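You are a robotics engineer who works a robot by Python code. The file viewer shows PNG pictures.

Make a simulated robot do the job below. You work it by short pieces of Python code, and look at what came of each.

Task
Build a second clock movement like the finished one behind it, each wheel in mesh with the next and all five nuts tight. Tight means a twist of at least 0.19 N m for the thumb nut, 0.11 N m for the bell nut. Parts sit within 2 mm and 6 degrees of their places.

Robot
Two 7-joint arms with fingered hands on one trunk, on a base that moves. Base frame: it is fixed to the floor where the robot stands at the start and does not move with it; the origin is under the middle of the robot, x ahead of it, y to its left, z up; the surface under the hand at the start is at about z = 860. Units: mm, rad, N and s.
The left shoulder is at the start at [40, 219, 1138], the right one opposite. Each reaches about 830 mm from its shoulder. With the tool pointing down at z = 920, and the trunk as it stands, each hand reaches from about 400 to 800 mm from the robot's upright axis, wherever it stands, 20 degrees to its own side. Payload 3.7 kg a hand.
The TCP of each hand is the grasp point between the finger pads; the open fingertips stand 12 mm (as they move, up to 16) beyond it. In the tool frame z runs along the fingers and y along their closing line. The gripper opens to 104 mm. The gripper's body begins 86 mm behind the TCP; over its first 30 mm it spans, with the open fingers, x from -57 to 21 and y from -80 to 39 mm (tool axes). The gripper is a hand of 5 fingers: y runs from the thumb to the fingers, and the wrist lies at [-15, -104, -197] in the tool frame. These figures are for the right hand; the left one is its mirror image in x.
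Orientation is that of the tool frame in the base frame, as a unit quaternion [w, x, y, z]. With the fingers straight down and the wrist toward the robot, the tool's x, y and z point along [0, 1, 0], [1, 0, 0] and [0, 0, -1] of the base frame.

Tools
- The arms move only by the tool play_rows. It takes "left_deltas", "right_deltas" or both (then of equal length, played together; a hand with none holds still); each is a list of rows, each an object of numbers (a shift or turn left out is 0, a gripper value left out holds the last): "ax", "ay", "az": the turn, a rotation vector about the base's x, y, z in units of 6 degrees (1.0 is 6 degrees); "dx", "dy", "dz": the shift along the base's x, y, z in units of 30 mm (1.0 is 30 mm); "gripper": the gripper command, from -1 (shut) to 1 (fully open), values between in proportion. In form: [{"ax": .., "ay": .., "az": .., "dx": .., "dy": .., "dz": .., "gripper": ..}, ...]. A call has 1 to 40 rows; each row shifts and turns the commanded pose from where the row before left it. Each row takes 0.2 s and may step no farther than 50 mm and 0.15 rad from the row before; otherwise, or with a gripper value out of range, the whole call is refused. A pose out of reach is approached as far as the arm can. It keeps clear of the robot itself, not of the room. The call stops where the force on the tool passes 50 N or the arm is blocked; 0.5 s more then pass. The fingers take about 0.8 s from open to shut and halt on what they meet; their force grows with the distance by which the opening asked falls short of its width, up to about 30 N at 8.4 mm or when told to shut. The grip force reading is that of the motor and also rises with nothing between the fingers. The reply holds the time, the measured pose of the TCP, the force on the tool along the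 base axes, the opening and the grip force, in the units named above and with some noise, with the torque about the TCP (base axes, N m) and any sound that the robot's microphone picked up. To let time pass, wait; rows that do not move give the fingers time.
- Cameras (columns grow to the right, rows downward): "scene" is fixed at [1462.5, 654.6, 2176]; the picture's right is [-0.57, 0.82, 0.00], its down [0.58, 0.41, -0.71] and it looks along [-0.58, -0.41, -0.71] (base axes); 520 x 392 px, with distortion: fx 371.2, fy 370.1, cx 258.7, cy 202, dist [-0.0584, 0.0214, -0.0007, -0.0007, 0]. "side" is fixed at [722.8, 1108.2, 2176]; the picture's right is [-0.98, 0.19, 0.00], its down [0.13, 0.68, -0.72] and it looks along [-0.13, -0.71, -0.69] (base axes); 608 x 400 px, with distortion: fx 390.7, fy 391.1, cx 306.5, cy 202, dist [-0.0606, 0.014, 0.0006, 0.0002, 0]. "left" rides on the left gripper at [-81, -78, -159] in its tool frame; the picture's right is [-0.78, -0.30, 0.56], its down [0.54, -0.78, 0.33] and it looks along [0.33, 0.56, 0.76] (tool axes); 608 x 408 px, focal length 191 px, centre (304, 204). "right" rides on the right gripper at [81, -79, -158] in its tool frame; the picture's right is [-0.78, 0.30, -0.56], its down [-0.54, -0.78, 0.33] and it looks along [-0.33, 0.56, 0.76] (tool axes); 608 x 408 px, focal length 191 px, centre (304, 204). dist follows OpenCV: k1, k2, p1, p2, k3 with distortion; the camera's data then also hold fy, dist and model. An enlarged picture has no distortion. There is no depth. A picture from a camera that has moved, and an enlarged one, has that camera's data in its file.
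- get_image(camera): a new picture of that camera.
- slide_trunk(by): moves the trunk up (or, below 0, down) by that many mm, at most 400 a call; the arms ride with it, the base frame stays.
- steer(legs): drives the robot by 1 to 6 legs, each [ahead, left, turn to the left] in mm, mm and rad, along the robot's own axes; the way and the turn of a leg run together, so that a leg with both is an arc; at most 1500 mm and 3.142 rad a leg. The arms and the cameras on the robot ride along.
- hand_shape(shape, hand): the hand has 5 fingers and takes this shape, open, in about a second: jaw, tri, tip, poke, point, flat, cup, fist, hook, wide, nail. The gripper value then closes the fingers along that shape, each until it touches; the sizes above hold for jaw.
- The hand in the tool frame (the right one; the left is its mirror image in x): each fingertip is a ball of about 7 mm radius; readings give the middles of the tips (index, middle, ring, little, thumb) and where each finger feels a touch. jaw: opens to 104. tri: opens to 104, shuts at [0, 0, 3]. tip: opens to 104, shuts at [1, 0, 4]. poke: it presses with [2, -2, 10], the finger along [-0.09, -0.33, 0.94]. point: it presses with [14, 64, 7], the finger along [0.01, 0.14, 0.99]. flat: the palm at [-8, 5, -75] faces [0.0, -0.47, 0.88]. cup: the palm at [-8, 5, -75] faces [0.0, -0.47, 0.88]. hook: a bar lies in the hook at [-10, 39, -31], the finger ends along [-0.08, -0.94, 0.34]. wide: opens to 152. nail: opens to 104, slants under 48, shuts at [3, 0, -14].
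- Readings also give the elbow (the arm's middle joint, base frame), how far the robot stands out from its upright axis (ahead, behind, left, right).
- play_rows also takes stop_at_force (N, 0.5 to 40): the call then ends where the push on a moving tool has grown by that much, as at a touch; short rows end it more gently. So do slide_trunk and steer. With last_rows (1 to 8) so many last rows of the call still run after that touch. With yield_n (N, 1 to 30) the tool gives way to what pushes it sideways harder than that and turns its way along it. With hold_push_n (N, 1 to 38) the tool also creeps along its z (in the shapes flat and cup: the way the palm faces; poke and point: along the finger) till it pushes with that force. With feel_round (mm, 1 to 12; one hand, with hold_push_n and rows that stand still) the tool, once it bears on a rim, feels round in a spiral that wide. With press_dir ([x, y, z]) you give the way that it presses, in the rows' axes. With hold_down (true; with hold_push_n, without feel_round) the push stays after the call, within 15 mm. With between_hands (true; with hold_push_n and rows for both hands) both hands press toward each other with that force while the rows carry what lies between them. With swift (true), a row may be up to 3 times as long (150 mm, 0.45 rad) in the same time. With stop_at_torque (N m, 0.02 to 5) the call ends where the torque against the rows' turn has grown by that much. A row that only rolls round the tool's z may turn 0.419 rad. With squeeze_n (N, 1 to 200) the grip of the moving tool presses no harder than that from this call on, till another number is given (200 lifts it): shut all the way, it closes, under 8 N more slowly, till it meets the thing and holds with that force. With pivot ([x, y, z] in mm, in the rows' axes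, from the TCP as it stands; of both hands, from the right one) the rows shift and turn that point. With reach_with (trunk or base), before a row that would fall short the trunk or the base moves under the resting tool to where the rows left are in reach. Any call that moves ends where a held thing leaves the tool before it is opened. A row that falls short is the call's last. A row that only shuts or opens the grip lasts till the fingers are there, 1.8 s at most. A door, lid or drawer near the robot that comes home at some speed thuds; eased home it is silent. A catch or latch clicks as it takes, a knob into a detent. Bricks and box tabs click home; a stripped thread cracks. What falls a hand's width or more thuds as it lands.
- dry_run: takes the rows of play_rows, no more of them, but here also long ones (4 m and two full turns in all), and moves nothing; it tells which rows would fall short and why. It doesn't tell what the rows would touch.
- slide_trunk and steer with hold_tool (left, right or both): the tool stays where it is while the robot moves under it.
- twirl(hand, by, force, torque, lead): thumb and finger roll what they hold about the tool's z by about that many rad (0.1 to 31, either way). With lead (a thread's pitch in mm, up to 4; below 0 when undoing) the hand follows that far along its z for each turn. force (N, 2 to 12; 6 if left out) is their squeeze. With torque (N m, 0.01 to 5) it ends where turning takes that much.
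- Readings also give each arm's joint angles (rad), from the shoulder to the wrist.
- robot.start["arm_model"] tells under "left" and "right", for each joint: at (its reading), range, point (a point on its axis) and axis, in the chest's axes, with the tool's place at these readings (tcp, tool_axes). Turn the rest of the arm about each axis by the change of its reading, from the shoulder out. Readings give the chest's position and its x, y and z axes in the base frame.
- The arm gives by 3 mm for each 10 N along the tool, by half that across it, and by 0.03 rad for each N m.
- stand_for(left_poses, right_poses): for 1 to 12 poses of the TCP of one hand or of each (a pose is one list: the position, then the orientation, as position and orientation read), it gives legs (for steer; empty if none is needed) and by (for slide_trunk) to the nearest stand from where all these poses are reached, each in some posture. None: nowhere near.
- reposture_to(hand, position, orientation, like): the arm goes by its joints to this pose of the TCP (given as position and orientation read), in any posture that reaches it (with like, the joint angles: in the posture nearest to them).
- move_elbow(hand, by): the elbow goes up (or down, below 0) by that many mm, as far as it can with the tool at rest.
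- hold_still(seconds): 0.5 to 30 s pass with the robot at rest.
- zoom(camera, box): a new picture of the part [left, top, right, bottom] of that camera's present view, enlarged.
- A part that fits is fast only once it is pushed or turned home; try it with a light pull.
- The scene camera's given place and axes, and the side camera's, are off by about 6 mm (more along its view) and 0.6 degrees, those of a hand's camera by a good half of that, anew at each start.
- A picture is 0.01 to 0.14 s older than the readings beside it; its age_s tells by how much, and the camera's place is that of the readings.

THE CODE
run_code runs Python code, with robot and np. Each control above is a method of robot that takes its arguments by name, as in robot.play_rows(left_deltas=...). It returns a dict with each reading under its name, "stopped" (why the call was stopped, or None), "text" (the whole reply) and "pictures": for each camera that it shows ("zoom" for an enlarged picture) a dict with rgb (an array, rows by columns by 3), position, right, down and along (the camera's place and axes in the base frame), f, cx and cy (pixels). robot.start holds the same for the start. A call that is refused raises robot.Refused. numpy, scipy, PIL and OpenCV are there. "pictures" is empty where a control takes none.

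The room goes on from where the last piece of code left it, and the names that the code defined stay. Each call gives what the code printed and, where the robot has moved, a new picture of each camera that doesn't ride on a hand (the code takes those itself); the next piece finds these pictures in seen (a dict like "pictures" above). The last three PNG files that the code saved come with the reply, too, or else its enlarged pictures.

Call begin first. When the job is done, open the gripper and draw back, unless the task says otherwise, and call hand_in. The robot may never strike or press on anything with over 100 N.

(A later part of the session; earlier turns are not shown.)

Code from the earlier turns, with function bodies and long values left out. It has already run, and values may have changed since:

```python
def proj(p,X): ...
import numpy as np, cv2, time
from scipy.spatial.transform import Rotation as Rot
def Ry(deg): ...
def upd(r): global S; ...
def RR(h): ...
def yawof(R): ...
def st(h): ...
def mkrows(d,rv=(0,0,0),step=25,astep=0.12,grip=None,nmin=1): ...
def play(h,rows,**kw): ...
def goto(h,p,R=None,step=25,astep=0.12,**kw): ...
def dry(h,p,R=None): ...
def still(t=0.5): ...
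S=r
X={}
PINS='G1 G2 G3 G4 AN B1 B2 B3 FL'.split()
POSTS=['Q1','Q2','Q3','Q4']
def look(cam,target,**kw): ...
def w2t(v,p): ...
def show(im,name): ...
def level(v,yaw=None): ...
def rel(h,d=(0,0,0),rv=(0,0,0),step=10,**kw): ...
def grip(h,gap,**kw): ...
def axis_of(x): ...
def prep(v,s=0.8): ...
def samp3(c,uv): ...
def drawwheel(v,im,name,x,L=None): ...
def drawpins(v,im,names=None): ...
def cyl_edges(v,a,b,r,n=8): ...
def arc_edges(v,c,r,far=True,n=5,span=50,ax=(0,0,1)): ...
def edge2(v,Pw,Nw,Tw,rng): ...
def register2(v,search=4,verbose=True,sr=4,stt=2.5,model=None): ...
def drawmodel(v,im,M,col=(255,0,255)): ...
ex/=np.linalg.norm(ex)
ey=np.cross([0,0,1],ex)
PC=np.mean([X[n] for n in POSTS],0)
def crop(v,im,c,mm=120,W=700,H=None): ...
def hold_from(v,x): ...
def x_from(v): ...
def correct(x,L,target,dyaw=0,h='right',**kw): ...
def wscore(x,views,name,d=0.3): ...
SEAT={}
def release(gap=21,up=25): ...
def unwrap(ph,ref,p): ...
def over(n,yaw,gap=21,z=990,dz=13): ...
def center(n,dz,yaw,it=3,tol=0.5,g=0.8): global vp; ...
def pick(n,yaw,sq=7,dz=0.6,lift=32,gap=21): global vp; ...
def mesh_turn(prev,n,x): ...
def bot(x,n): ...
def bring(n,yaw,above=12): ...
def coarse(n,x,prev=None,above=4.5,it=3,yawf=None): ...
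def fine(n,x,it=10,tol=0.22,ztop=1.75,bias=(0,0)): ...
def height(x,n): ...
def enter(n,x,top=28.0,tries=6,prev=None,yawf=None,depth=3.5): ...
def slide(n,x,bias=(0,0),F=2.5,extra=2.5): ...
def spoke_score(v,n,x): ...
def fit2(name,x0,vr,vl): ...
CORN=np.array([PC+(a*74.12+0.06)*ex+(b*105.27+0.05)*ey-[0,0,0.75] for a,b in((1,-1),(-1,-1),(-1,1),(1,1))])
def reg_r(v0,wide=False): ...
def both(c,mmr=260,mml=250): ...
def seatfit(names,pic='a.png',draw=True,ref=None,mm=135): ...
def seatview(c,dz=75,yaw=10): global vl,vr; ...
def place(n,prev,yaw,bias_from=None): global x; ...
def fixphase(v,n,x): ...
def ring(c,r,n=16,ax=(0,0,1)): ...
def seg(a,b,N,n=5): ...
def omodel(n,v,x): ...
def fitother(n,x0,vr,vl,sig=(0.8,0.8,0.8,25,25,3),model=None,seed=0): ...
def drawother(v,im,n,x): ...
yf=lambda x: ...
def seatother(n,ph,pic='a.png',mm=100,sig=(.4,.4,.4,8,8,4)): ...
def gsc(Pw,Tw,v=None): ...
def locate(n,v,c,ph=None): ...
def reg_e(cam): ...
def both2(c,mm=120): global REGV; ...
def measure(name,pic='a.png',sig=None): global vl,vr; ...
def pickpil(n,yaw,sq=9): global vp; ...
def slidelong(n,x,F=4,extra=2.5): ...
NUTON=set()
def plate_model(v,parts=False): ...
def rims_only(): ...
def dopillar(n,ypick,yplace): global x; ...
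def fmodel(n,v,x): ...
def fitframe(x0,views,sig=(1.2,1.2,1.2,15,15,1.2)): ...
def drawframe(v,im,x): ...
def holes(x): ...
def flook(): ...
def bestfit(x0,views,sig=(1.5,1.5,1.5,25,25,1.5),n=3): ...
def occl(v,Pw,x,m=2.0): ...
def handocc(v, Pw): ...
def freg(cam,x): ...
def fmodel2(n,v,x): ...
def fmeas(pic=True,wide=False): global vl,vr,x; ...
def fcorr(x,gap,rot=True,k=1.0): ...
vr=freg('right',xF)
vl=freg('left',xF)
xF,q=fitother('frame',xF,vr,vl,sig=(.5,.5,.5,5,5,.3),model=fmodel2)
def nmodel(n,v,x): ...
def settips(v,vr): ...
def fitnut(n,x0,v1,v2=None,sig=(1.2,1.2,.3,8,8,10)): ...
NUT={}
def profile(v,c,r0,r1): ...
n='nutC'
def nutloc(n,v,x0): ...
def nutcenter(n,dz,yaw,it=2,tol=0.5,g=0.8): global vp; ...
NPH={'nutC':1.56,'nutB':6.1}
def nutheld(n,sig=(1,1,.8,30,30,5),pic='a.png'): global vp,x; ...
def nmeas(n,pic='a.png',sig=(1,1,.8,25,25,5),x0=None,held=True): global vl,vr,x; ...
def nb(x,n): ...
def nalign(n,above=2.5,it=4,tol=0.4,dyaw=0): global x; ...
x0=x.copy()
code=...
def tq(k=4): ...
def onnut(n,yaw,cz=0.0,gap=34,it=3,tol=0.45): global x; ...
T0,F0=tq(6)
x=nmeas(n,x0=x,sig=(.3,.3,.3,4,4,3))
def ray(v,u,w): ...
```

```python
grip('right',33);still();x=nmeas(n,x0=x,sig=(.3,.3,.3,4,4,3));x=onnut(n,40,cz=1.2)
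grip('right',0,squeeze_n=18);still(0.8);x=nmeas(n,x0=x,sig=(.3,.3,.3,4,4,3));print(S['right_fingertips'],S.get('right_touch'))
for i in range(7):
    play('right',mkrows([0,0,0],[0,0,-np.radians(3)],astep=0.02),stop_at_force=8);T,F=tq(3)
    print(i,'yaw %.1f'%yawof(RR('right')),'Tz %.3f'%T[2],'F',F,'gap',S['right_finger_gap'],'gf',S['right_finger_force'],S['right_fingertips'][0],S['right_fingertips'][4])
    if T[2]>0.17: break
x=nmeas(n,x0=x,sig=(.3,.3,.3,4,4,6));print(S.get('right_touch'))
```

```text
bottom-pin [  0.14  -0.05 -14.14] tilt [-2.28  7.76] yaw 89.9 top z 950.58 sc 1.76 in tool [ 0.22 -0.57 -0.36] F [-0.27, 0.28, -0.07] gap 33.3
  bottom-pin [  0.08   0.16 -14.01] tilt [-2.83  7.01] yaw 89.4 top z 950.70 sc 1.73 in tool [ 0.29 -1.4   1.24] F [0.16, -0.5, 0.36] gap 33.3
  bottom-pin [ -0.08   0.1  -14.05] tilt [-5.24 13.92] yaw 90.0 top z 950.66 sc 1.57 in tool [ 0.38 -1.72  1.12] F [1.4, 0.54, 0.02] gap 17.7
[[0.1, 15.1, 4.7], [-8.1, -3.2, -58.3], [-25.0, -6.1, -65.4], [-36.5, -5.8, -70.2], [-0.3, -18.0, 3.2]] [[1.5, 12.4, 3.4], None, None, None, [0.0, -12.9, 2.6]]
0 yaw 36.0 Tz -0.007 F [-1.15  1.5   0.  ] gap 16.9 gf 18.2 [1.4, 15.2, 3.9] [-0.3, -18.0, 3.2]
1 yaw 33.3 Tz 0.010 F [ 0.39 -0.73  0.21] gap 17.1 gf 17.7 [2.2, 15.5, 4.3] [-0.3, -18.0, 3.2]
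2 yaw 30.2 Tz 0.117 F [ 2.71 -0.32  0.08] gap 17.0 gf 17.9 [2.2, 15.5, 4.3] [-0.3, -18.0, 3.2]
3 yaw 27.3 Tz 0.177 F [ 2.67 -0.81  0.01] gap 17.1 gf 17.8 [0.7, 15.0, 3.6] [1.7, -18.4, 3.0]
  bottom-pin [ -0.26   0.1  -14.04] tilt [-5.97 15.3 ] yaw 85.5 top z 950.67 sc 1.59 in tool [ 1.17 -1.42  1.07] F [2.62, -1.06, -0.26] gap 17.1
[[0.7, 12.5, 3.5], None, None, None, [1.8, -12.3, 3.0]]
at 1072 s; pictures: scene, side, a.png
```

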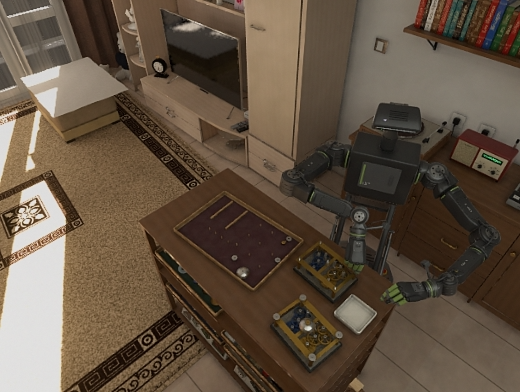

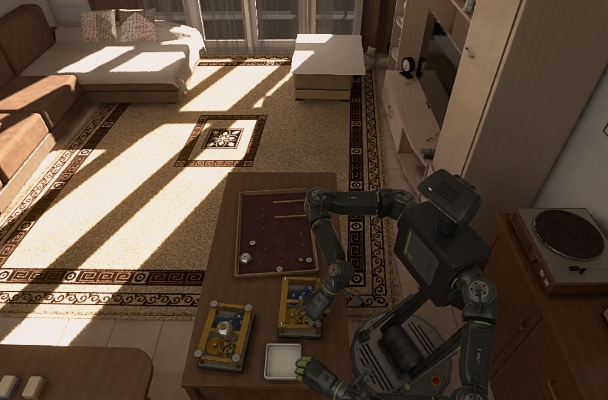

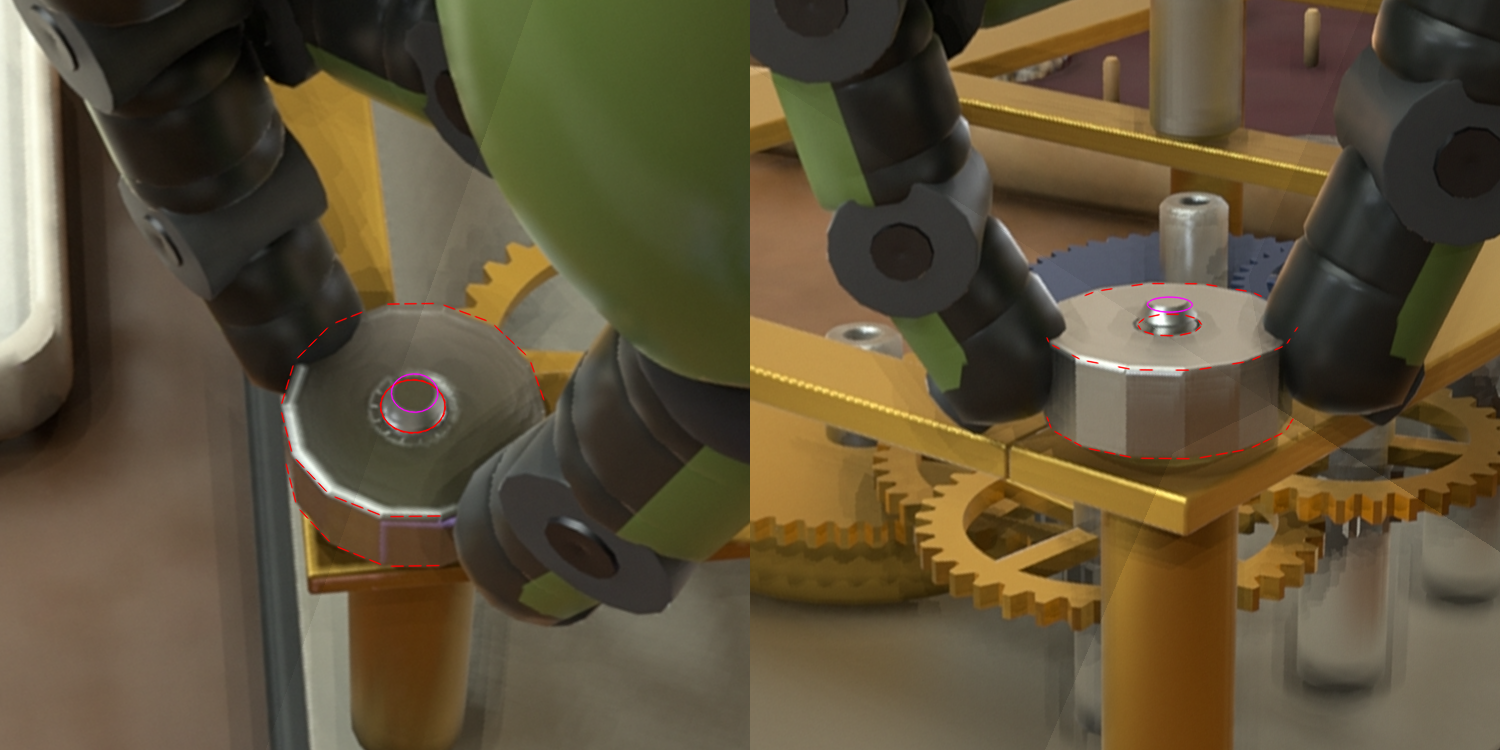

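```python
for i in range(8):
    play('right',mkrows([0,0,0],[0,0,-np.radians(2)],astep=0.02),stop_at_force=8);T,F=tq(3)
    x=nmeas(n,x0=x,sig=(.3,.3,.3,4,4,3))
    print(i,'yaw %.1f'%yawof(RR('right')),'Tz %.3f'%T[2],'F',F,'nut %.1f'%x[5])
    if T[2]>0.255: break
print(tq(6),S.get('right_touch'))
```

```text
bottom-pin [ -0.35  -0.17 -14.12] tilt [-3.49 25.22] yaw 82.4 top z 950.59 sc 1.57 in tool [ 0.62 -1.59  1.64] F [0.52, -1.69, -0.27] gap 16.9
0 yaw 25.6 Tz 0.153 F [ 0.55 -1.3  -0.17] nut 82.4
  bottom-pin [ -0.38   0.18 -14.03] tilt [-1.9 24.7] yaw 81.3 top z 950.68 sc 1.60 in tool [ 0.68 -1.65  1.13] F [2.38, 0.07, 0.09] gap 16.9
1 yaw 23.5 Tz 0.187 F [ 2.05 -0.18  0.14] nut 81.3
  bottom-pin [  0.12  -0.07 -14.18] tilt [-2.56  9.82] yaw 80.7 top z 950.53 sc 1.67 in tool [ 0.44 -1.52  1.48] F [3.21, -0.18, 0.24] gap 16.8
2 yaw 21.2 Tz 0.170 F [ 3.02 -0.08  0.02] nut 80.7
  bottom-pin [ -0.06   0.38 -13.97] tilt [-1.63  9.05] yaw 80.3 top z 950.75 sc 1.64 in tool [ 0.91 -1.84  0.75] F [2.57, 0.79, -0.02] gap 16.9
3 yaw 19.5 Tz 0.200 F [2.75 0.78 0.08] nut 80.3
  bottom-pin [ -0.07   0.42 -13.93] tilt [-1.95  7.89] yaw 78.4 top z 950.79 sc 1.61 in tool [ 1.24 -2.01  0.35] F [0.94, -2.27, 0.41] gap 17.4
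4 yaw 17.5 Tz 0.210 F [ 1.05 -2.28  0.47] nut 78.4
  bottom-pin [ -0.09   0.39 -13.98] tilt [-1.9   8.02] yaw 76.2 top z 950.73 sc 1.56 in tool [ 1.11 -2.23  0.4 ] F [0.67, -1.95, 0.49] gap 17.1
5 yaw 15.3 Tz 0.190 F [ 0.99 -1.93  0.43] nut 76.2
  bottom-pin [ -0.06   0.38 -13.99] tilt [-0.66  7.74] yaw 75.7 top z 950.73 sc 1.60 in tool [ 0.93 -2.23  0.45] F [0.89, -1.27, -0.11] gap 17.1
6 yaw 13.5 Tz 0.193 F [ 0.74 -1.3   0.21] nut 75.7
  bottom-pin [ -0.2    0.49 -13.94] tilt [0.56 8.71] yaw 73.4 top z 950.78 sc 1.62 in tool [ 1.09 -1.88  0.27] F [2.17, -0.73, 0.42] gap 17.4
7 yaw 11.4 Tz 0.203 F [ 2.54 -0.48  0.18] nut 73.4
(array([ 0.02, -0.05,  0.22]), array([ 2.76, -0.84,  0.  ])) [[1.0, 11.3, 4.1], None, None, None, [1.6, -13.3, 2.5]]
at 1093 s; pictures: scene, side, a.png
```

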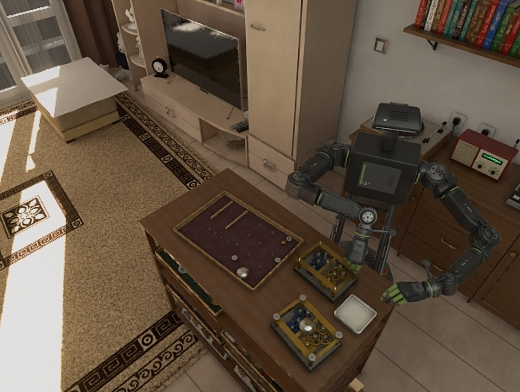

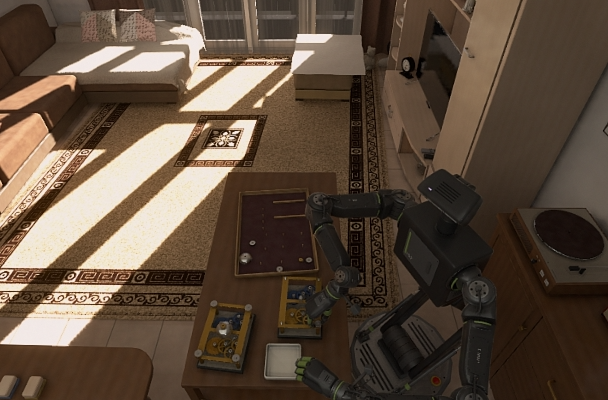

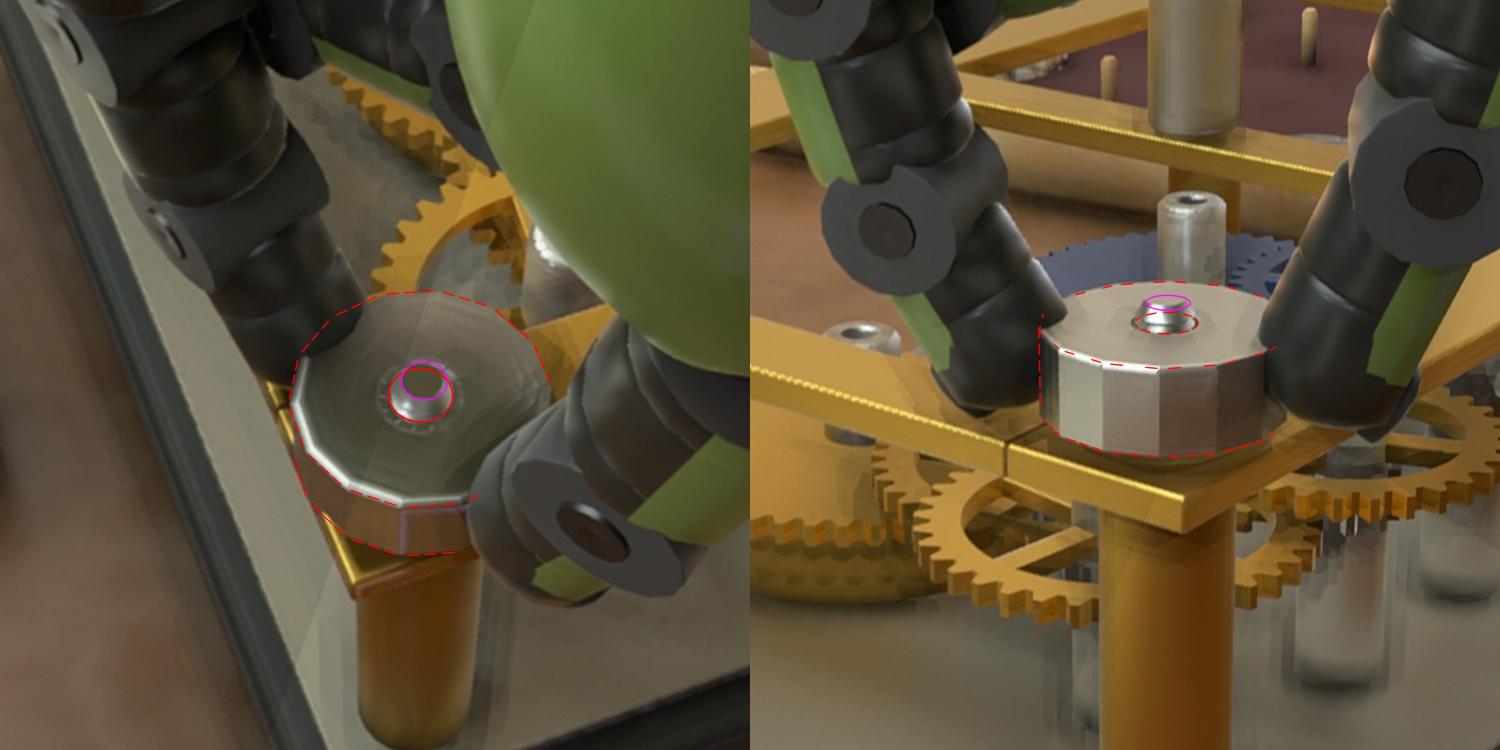

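```python
for i in range(6):
    play('right',mkrows([0,0,0.05],[0,0,-np.radians(3.5)],astep=0.02),stop_at_force=8);T,F=tq(4)
    x0=x.copy();x0[5]-=3;x=nmeas(n,x0=x0,sig=(.3,.3,.3,4,4,3))
    print(i,'yaw %.1f'%yawof(RR('right')),'Tz %.3f'%T[2],'F',F,'nut %.1f'%x[5],S.get('right_touch'))
    if T[2]>0.258: break
print(tq(6))
```

```text
bottom-pin [ -0.16   0.49 -13.98] tilt [1.2  9.16] yaw 68.7 top z 950.73 sc 1.61 in tool [ 1.16 -2.13  0.34] F [1.66, -2.8, 0.79] gap 17.2
0 yaw 8.0 Tz 0.227 F [ 1.77 -2.73  0.64] nut 68.7 [[0.9, 10.8, 3.8], None, None, None, [1.8, -13.6, 2.6]]
  bottom-pin [ -0.16   0.21 -14.1 ] tilt [0.21 8.93] yaw 67.5 top z 950.62 sc 1.61 in tool [ 0.43 -1.76  1.2 ] F [0.87, -2.43, 0.51] gap 16.8
1 yaw 4.5 Tz 0.220 F [ 1.29 -2.6   0.64] nut 67.5 [[1.4, 11.3, 3.9], None, None, None, [1.0, -13.6, 2.4]]
  bottom-pin [ -0.07   0.44 -13.99] tilt [-0.6   8.31] yaw 65.1 top z 950.73 sc 1.59 in tool [ 0.89 -2.12  0.4 ] F [0.58, -2.38, 0.4] gap 17.0
2 yaw 1.3 Tz 0.235 F [ 0.77 -2.41  0.4 ] nut 65.1 [[0.9, 10.6, 3.3], None, None, None, [1.5, -12.1, 3.8]]
  bottom-pin [  0.09   0.36 -14.01] tilt [-2.16  7.54] yaw 64.5 top z 950.71 sc 1.64 in tool [-1.31 -2.27  0.4 ] F [1.79, 3.71, 0.02] gap 17.6
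3 yaw -2.4 Tz 0.150 F [2.   2.88 0.08] nut 64.5 [[0.1, 10.8, 3.7], None, None, None, [1.4, -13.1, 2.8]]
  bottom-pin [  0.17  -0.15 -14.14] tilt [-3.    7.11] yaw 61.9 top z 950.57 sc 1.02 in tool [-11.96   1.8    1.7 ] F [-2.88, 19.55, 0.85] gap 4.0
4 yaw -5.7 Tz 0.027 F [-1.52 15.54  0.14] nut 61.9 [[-0.7, -1.8, 2.1], None, None, None, None]
  bottom-pin [  0.29  -0.27 -14.19] tilt [-2.8   6.43] yaw 67.4 top z 950.53 sc 1.27 in tool [-13.06   1.16   1.64] F [-2.59, 20.43, 0.24] gap 1.3
5 yaw -9.5 Tz -0.023 F [-2.59 20.56  0.36] nut 67.4 [[-0.7, -3.9, 3.2], None, None, None, None]
(array([ 0.06,  0.02, -0.04]), array([-2.76, 20.7 ,  0.41]))
at 1115 s; pictures: scene, side, a.png
```

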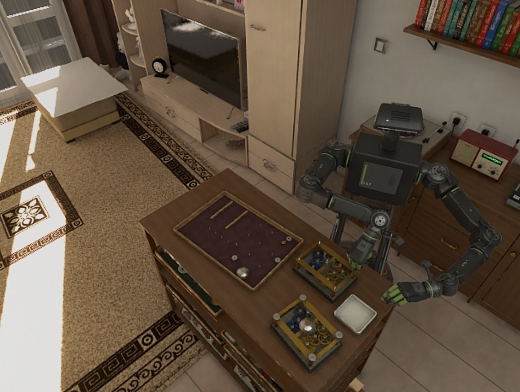

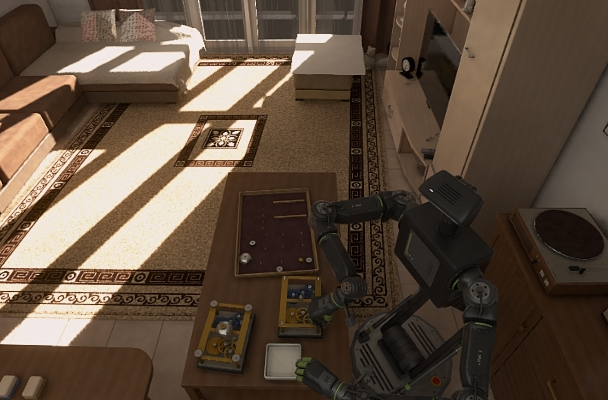

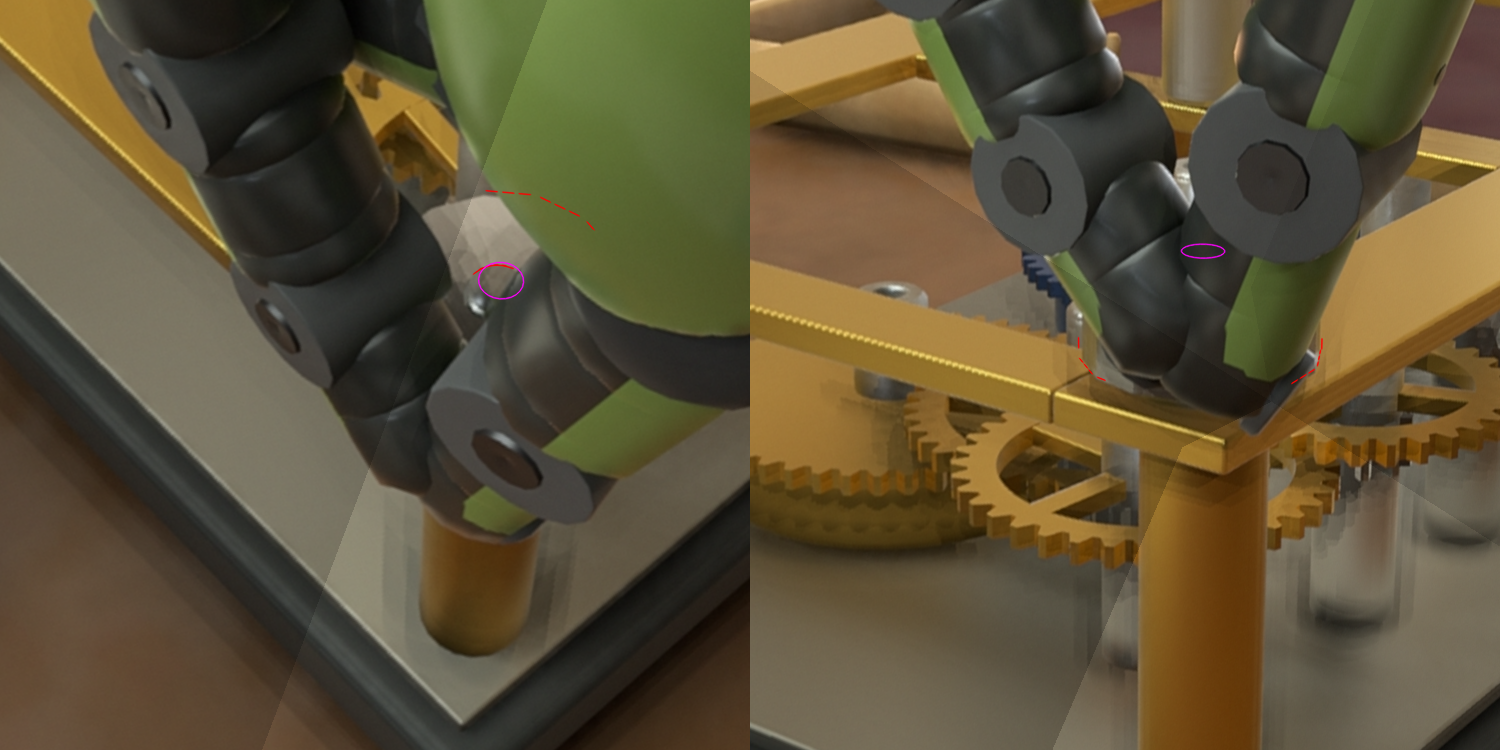

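```python
st('right');print(S['right_fingertips'],S['right_joint angles'],S['robot x, y, heading'],S['chest position'])
for cam in('right','left'):
    v=freg(cam,xF);print(cam,v['e'],v['pt'])
    im=v['rgb'].copy();drawmodel(v,im,v['md'],(0,255,255));show(cv2.resize(im,None,fx=.7,fy=.7,interpolation=cv2.INTER_AREA),cam[0]+'.png')
```

```text
right p [559.  470.1 952.1] yaw -9.5 zaxis [0.001, 0.017, -1.0] F [-2.55, 20.8, 0.39] T [0.07, 0.0, -0.04] gap 1.3 gf 17.6 t 1115.4
[[3.4, -5.1, 1.0], [-9.1, -2.1, -58.9], [-25.8, -4.4, -65.0], [-36.3, -6.1, -69.8], [-0.4, -8.8, 2.8]] [1.702, 0.185, -1.677, 1.73, -2.065, 1.689, -1.197] [88.2, 335.7, 0.244] [87.6, 343.0, 1139.9]
right [ -0.61  -0.17 -17.06   2.72   3.7   -1.35] [561.13 473.33 952.45]
left [ 3.27 -2.3  -1.31  3.56  1.99 -2.41] [647.53 612.53 973.54]
at 1115 s; pictures: r.png, l.png
```

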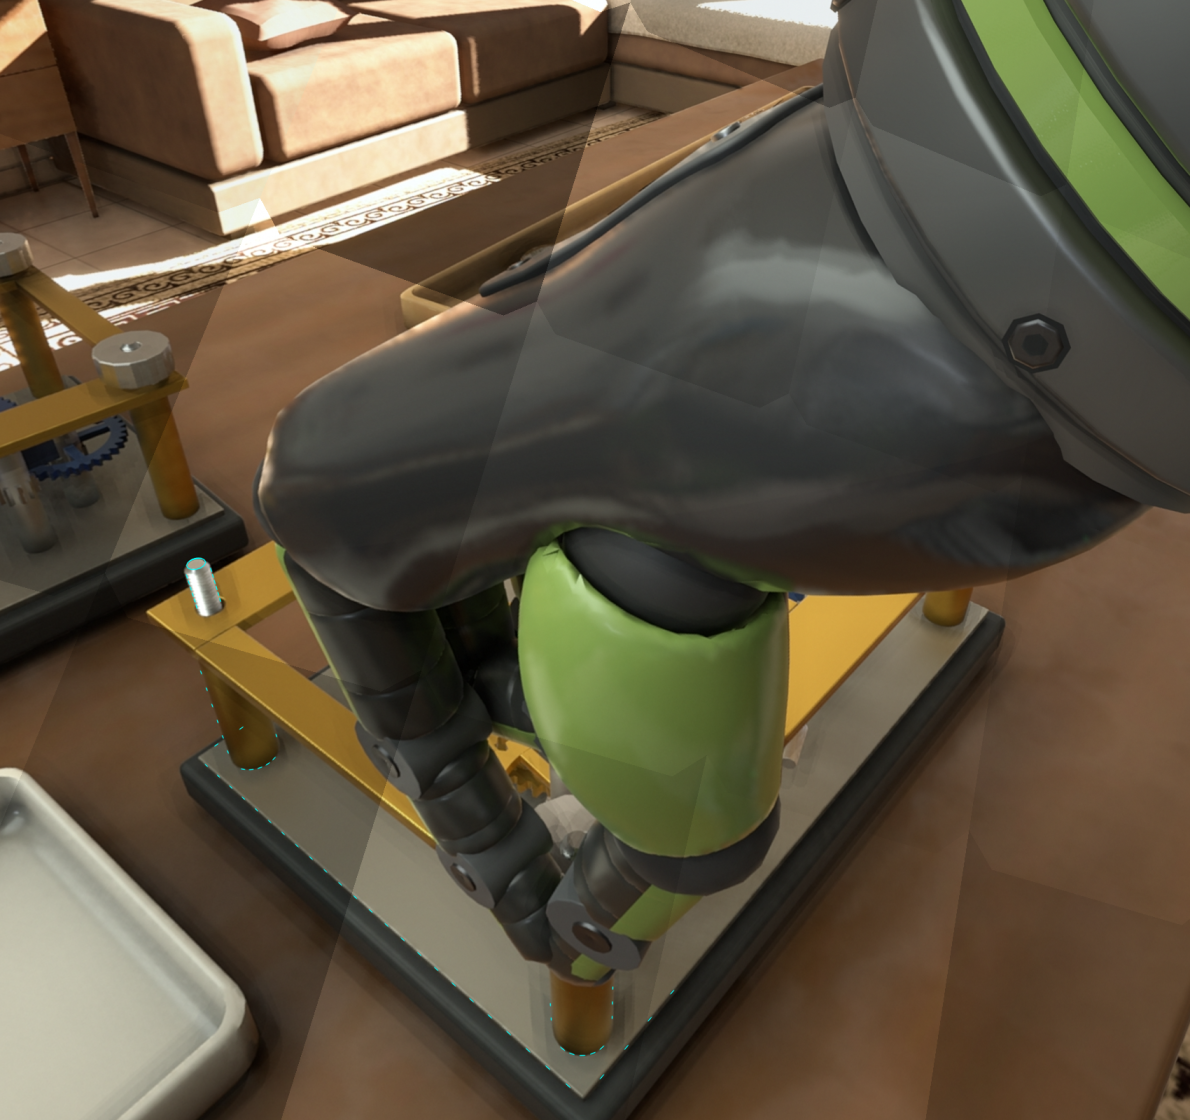

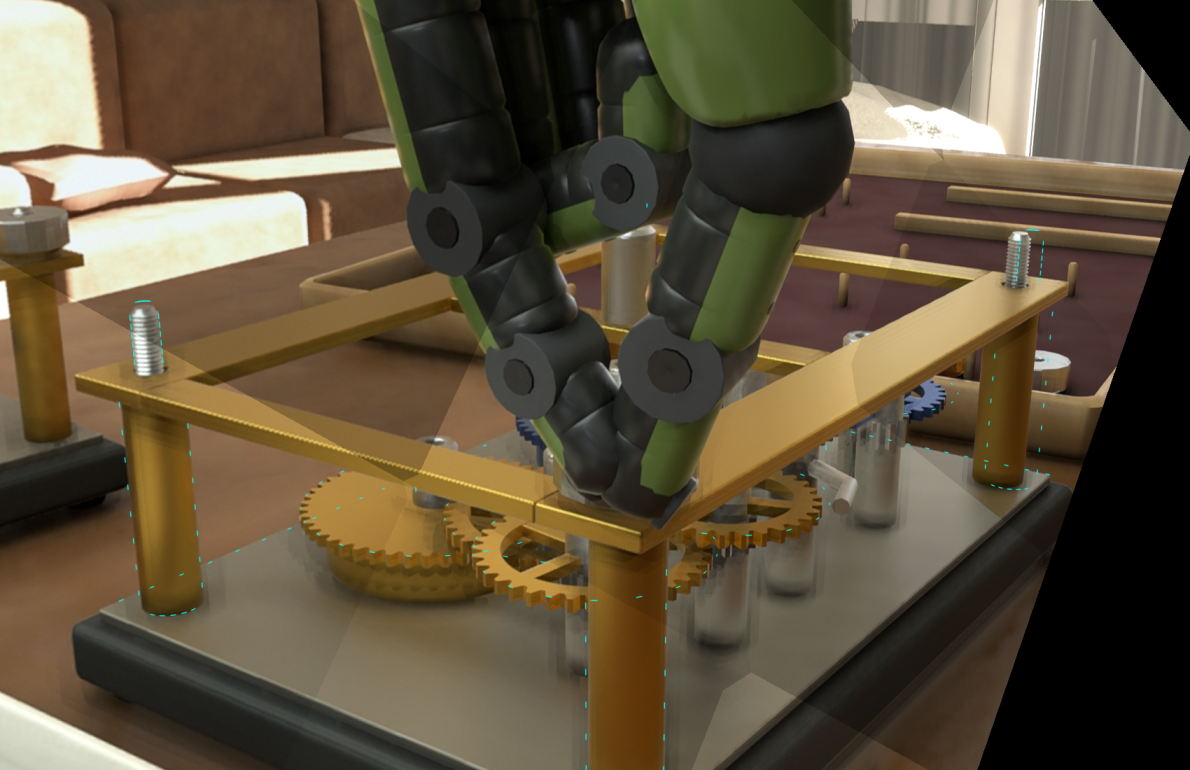

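```python
for i in range(5):
    rel('right',[-0.5,3,0.3],step=1);still();st('right')
    if abs(S['right_mean force'][1])<1.5: break
rel('right',[0,3,25],step=3,stop_at_force=6);grip('right',34);rel('right',[0,0,20],step=6);still();st('right')
```

```text
right p [559.  470.3 952.1] yaw -9.7 zaxis [-0.001, 0.01, -1.0] F [-3.74, 13.02, 1.01] T [0.04, 0.06, -0.05] gap 1.3 gf 17.8 t 1116.9
right p [560.9 469.8 952.6] yaw -9.8 zaxis [-0.001, 0.004, -1.0] F [-3.33, 6.42, 0.18] T [0.04, -0.01, -0.02] gap 0.6 gf 18.0 t 1118.5
STOPPED: stopped in row 4 (right hand): the held thing left the tool; the commanded pose is now the measured one
  >> stopped in row 4 (right hand): the held thing left the tool; the commanded pose is now the measured one
right p [557.4 471.3 953.4] yaw -9.8 zaxis [-0.003, 0.003, -1.0] F [-2.98, 2.36, -0.27] T [0.01, -0.01, -0.02] gap 0.2 gf 18.2 t 1120.3
right p [557.8 472.8 952.7] yaw -9.8 zaxis [-0.001, 0.002, -1.0] F [-1.83, 1.41, -0.5] T [-0.03, 0.0, 0.02] gap 0.3 gf 17.8 t 1121.8
right p [560.  476.8 998.5] yaw -9.8 zaxis [-0.001, 0.002, -1.0] F [-0.04, -0.14, -0.01] T [-0.01, -0.01, -0.02] gap 33.5 gf 0.1 t 1126.9
at 1127 s; pictures: scene, side
```

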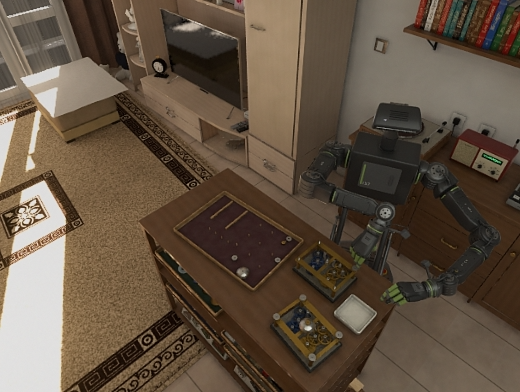

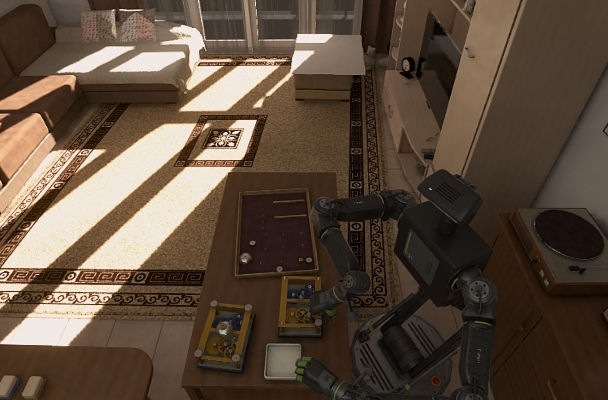

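```python
code='''
NUTON.add('Q3')
def shiftplate(dx,dy,th):
    global PC,CORN,ex,ey,xF,PYAW
    M=Rot.from_euler('z',th,degrees=True).as_matrix();c=np.r_[PC[:2],0]
    f=lambda p:c+M@(np.array(p,float)-c)+[dx,dy,0]
    for k in list(PINS)+list(POSTS): X[k]=f(X[k])
    for k in SEAT: SEAT[k]=np.r_[f(SEAT[k][:3]),SEAT[k][3:5],SEAT[k][5]+th]
    CORN=np.array([f(p) for p in CORN]);xF=np.r_[f(xF[:3]),xF[3:5],xF[5]+th]
    ex=M@ex if len(ex)==3 else M[:2,:2]@ex;ey=M@ey if len(ey)==3 else M[:2,:2]@ey
    PC=np.array(PC,float).copy();PC[:2]+=[dx,dy];PYAW+=th
def pmodel(v):
    M=plate_model(v);k=~occl(v,M[0],xF);F=fmodel('f',v,xF);M=[np.vstack([a[k],b]) for a,b in zip(M,F)]
    k=~handocc(v,M[0])
    for q in NUTON:
        d=M[0]-v['position'];L=np.linalg.norm(d,axis=1);d=d/L[:,None];c=np.r_[X[q][:2],946]-v['position'];s=d@c;k&=~(np.linalg.norm(c-s[:,None]*d,axis=1)<14)
    return [a[k] for a in M]
def findplate(v,rng=7,ar=2.5):
    Pw,Nw,Tw=pmodel(v);c=prep(v);a=proj(v,Pw);t=proj(v,Pw+Tw*.1)-a;t/=np.linalg.norm(t,axis=1)[:,None];nn=np.stack([-t[:,1],t[:,0]],1);c0=np.r_[PC[:2],0]
    px=(v['f']/np.linalg.norm(Pw-v['position'],axis=1))[:,None];g=np.random.default_rng(0);sg=np.array([rng,rng,ar])/2
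    def sc(y,d):
        M=Rot.from_euler('z',y[2],degrees=True).as_matrix();a=proj(v,c0+(Pw-c0)@M.T+[y[0],y[1],0])
        return np.tanh(np.linalg.norm(samp3(c,a+d*px*nn)-samp3(c,a-d*px*nn),axis=1)/22).mean()
    Y=g.normal(size=(2500,3))*sg
    for d,sh in((.7,.2),(.5,.1),(.35,.04),(.25,.02),(.25,0)):
        s=np.array([sc(y,d) for y in Y]);top=Y[np.argsort(-s)[:20]];Y=np.vstack([top,np.repeat(top,15,0)+g.normal(size=(300,3))*sg*sh])
    return top[0],s.max()
def freg(cam,x=None):
    if cam=='right':
        v0=look('right',[PC[0],PC[1]+10,935],mm=330,W=1700,H=1600,maxt=24);v,e=register2(v0,verbose=False,sr=3,stt=1.5,search=3.5,model=pmodel)
    else:
        v0=look('left',[PC[0],PC[1],925],mm=290,W=1700,H=1100);v,e=register2(v0,verbose=False,model=pmodel)
    v['md']=pmodel(v);v['e']=e
    if np.abs(e).max()>7: print('  large reg',cam,e)
    return v
PYAW=-12.41
'''
open('lib29.py','w').write(code);exec(code)
goto('right',[PC[0],PC[1],1020],Ry(-15),step=15,astep=0.05);still()
v0=look('right',[600,365,935],mm=330,W=1700,H=1600,maxt=24);print(findplate(v0))
v1=look('left',[605,360,925],mm=290,W=1700,H=1100);print(findplate(v1))
```

```text
(array([-0.24, -3.05,  0.83]), np.float32(0.8240625))
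(array([-0.59, -5.8 ,  0.9 ]), np.float32(0.61385876))
at 1130 s; pictures: scene, side, 7169_zoom.png, 7170_zoom.png, 7171_zoom.png
```

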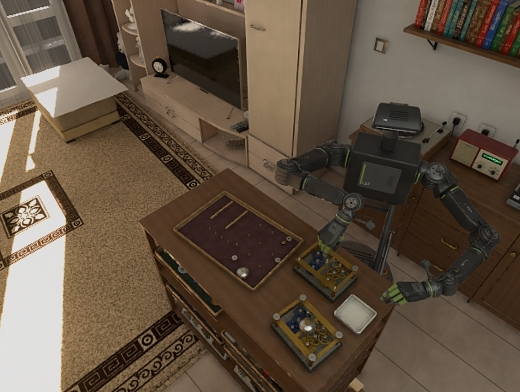

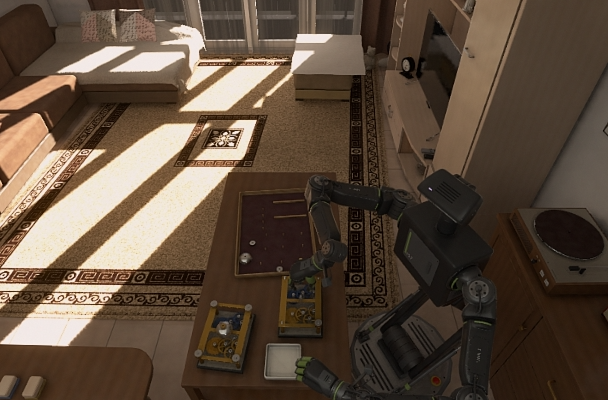

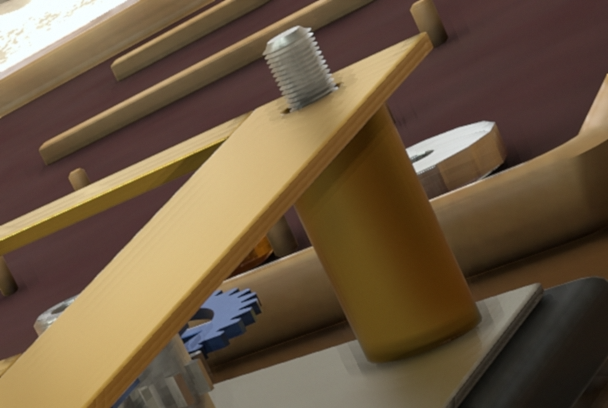

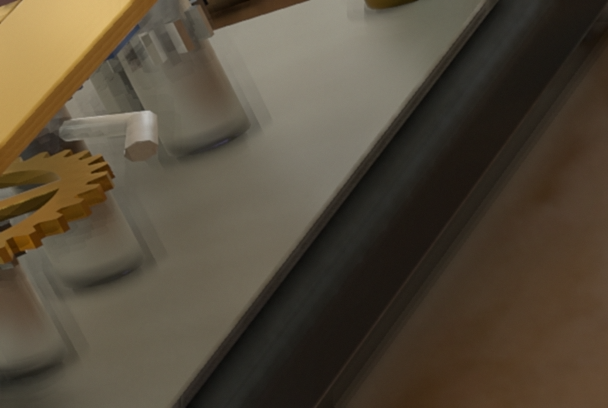

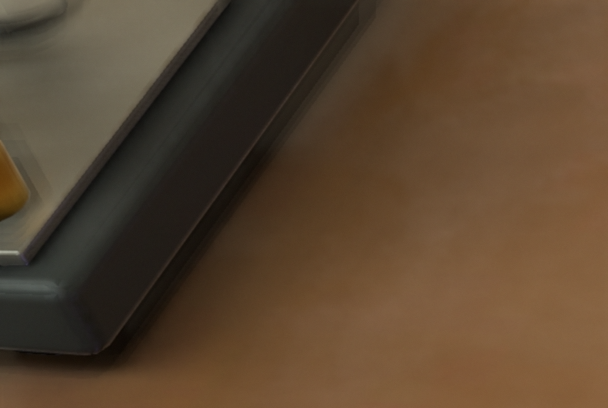

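```python
shiftplate(-0.6,-3.0,0.86)
vr=freg('right');vl=freg('left');print(vr['e'],vl['e']);print({k:X[k] for k in POSTS},PC)
for w,nm in((vr,'a.png'),(vl,'b.png')):
    im=w['rgb'].copy();drawmodel(w,im,w['md'],(0,255,255))
    for k in('anchor','fly'):
        if k in SEAT: drawother(w,im,k,SEAT[k])
    show(im if w is vr else cv2.resize(im,None,fx=.8,fy=.8,interpolation=cv2.INTER_AREA),nm)
print(list(SEAT))
```

```text
[-3.63  1.06  0.22 -0.2   0.44  0.04] [ 2.68  0.76 -0.39  0.67  1.35 -0.01]
{'Q1': array([643.9 , 248.74, 952.8 ]), 'Q2': array([520.08, 274.06, 952.67]), 'Q3': array([557.43, 456.85, 952.72]), 'Q4': array([681.25, 431.56, 952.81])} [600.67 352.8  882.75]
['brassB', 'brass5', 'brass4', 'esc', 'anchor', 'blueB', 'blue6', 'blue4', 'fly']
at 1130 s; pictures: a.png, b.png
```

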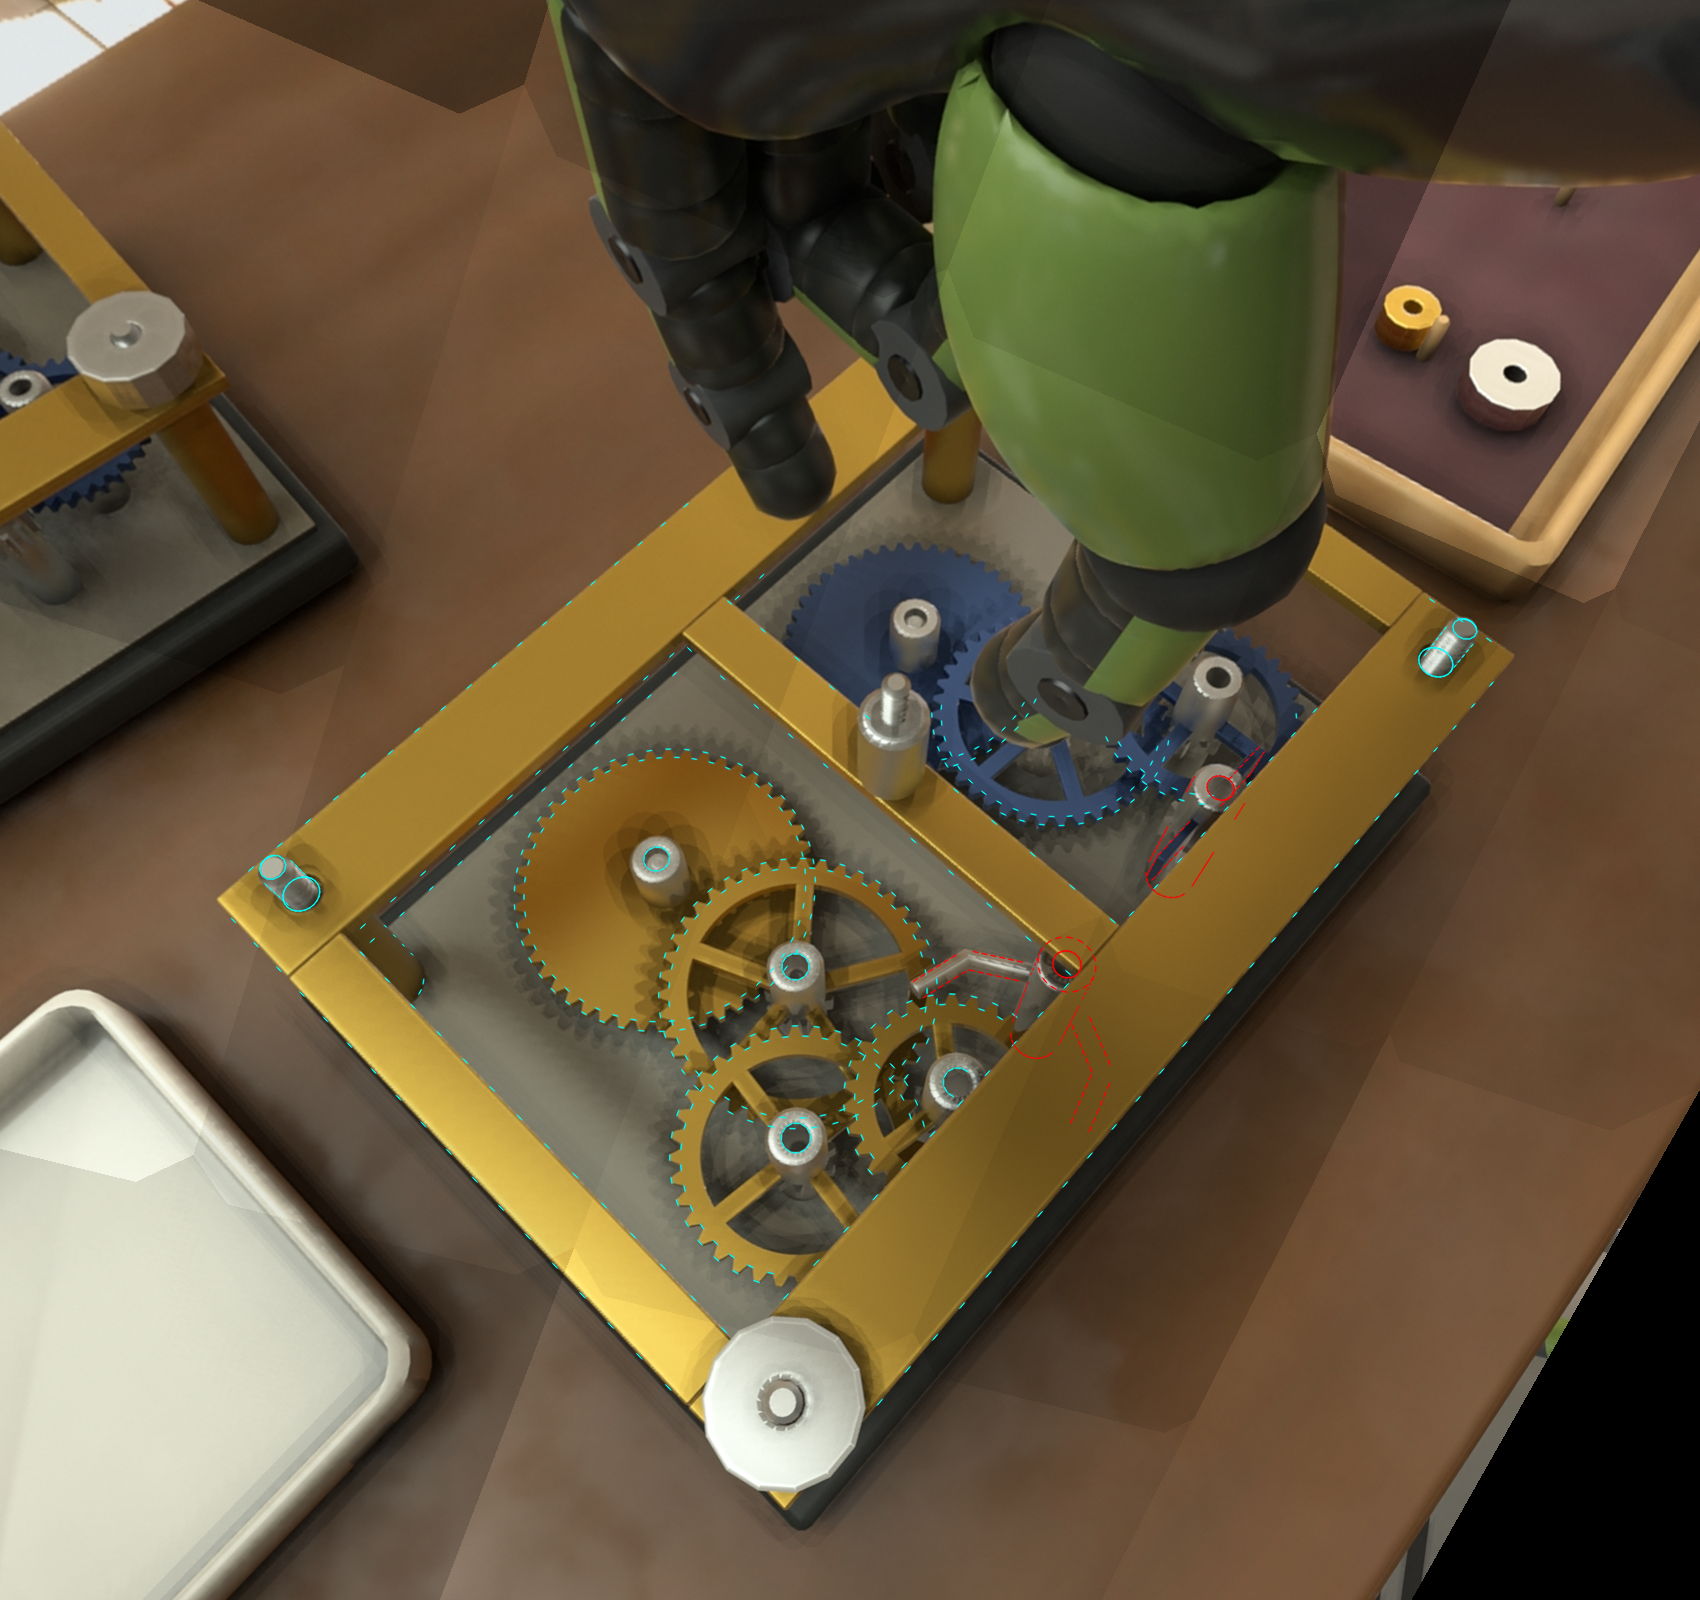

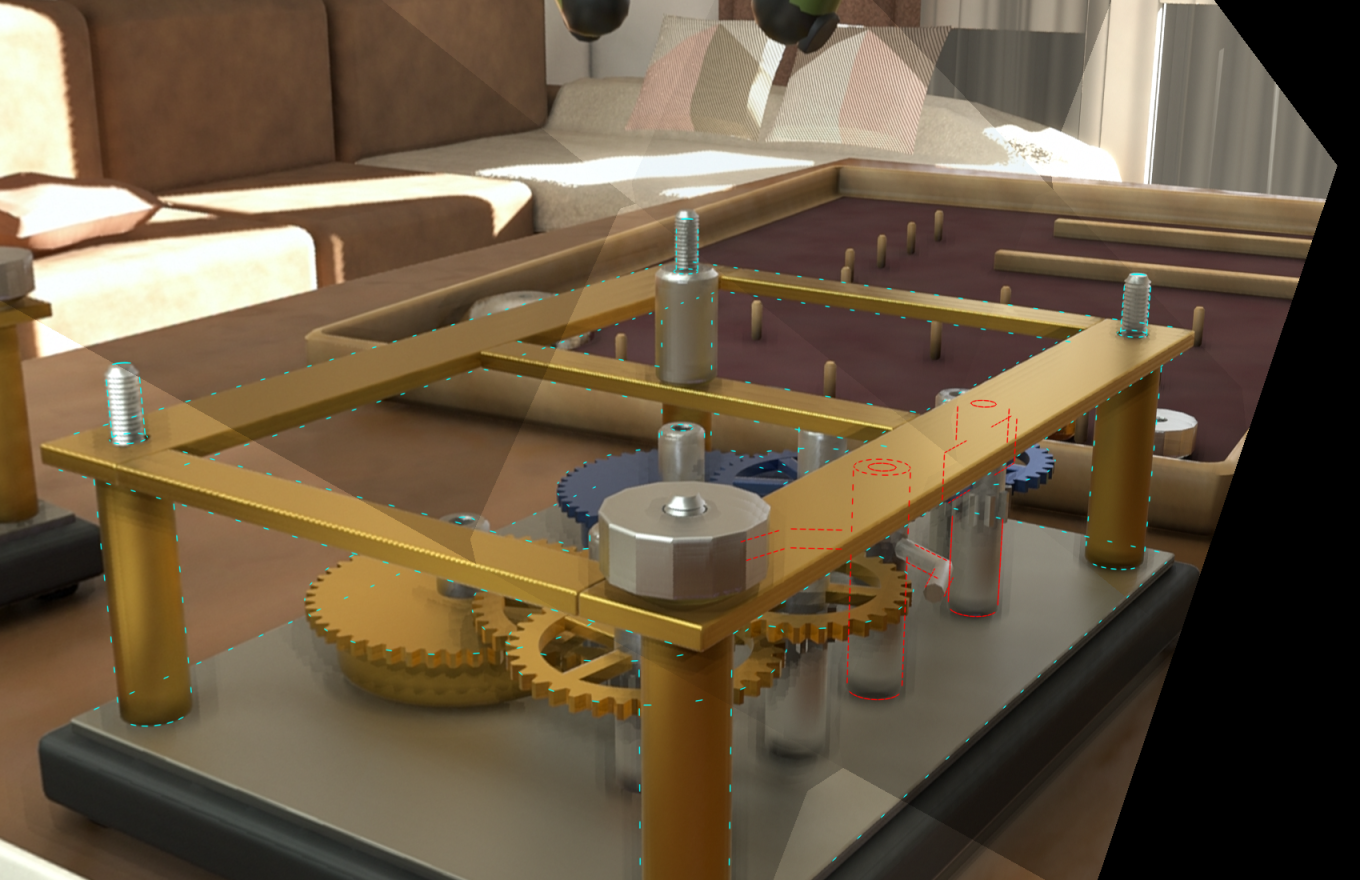

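```python
x0=np.r_[X['Q3'][:2],950.7,0,0,65.4];x1,q=fitnut('nutC',x0,vr,vl,sig=(.3,.3,.3,4,4,4));print(x1,q);NUT['nutC']=x1
print(dry('right',[560,90,985],Ry(-90)).split('\n')[0])
goto('right',[580,200,1020],Ry(-50),step=20,astep=0.08);goto('right',[470,75,985],Ry(-88),step=20,astep=0.08);still()
v=look('right',[560,125,875],mm=200,W=1300,H=1100,up=(1,0,0))
im=v['rgb'].copy()
for n in('nutD','bellnut'):
    x1,q=nutloc(n,v,np.r_[X[n],0,0,0]);print(n,x1,q);NPH[n]=x1[5];drawmodel(v,im,nmodel(n,v,x1),(255,0,0))
show(im,'a.png')
```

```text
[557.57 456.98 950.58  -1.61   1.14  66.8 ] 1.6850617
every row is in reach
Traceback (most recent call last):
  File "code130", line 7, in <module>
    x1,q=nutloc(n,v,np.r_[X[n],0,0,0]);print(n,x1,q);NPH[n]=x1[5];drawmodel(v,im,nmodel(n,v,x1),(255,0,0))
         ~~~~~~^^^^^^^^^^^^^^^^^^^^^^^
  File "code4", line 10, in onz
    o,d=ray(p,u,v); return o+d*(z-o[2])/d[2]
    ^^^
ValueError: too many values to unpack (expected 2)
at 1135 s; pictures: scene, side, 7220_zoom.png, 7221_zoom.png, 7222_zoom.png
```

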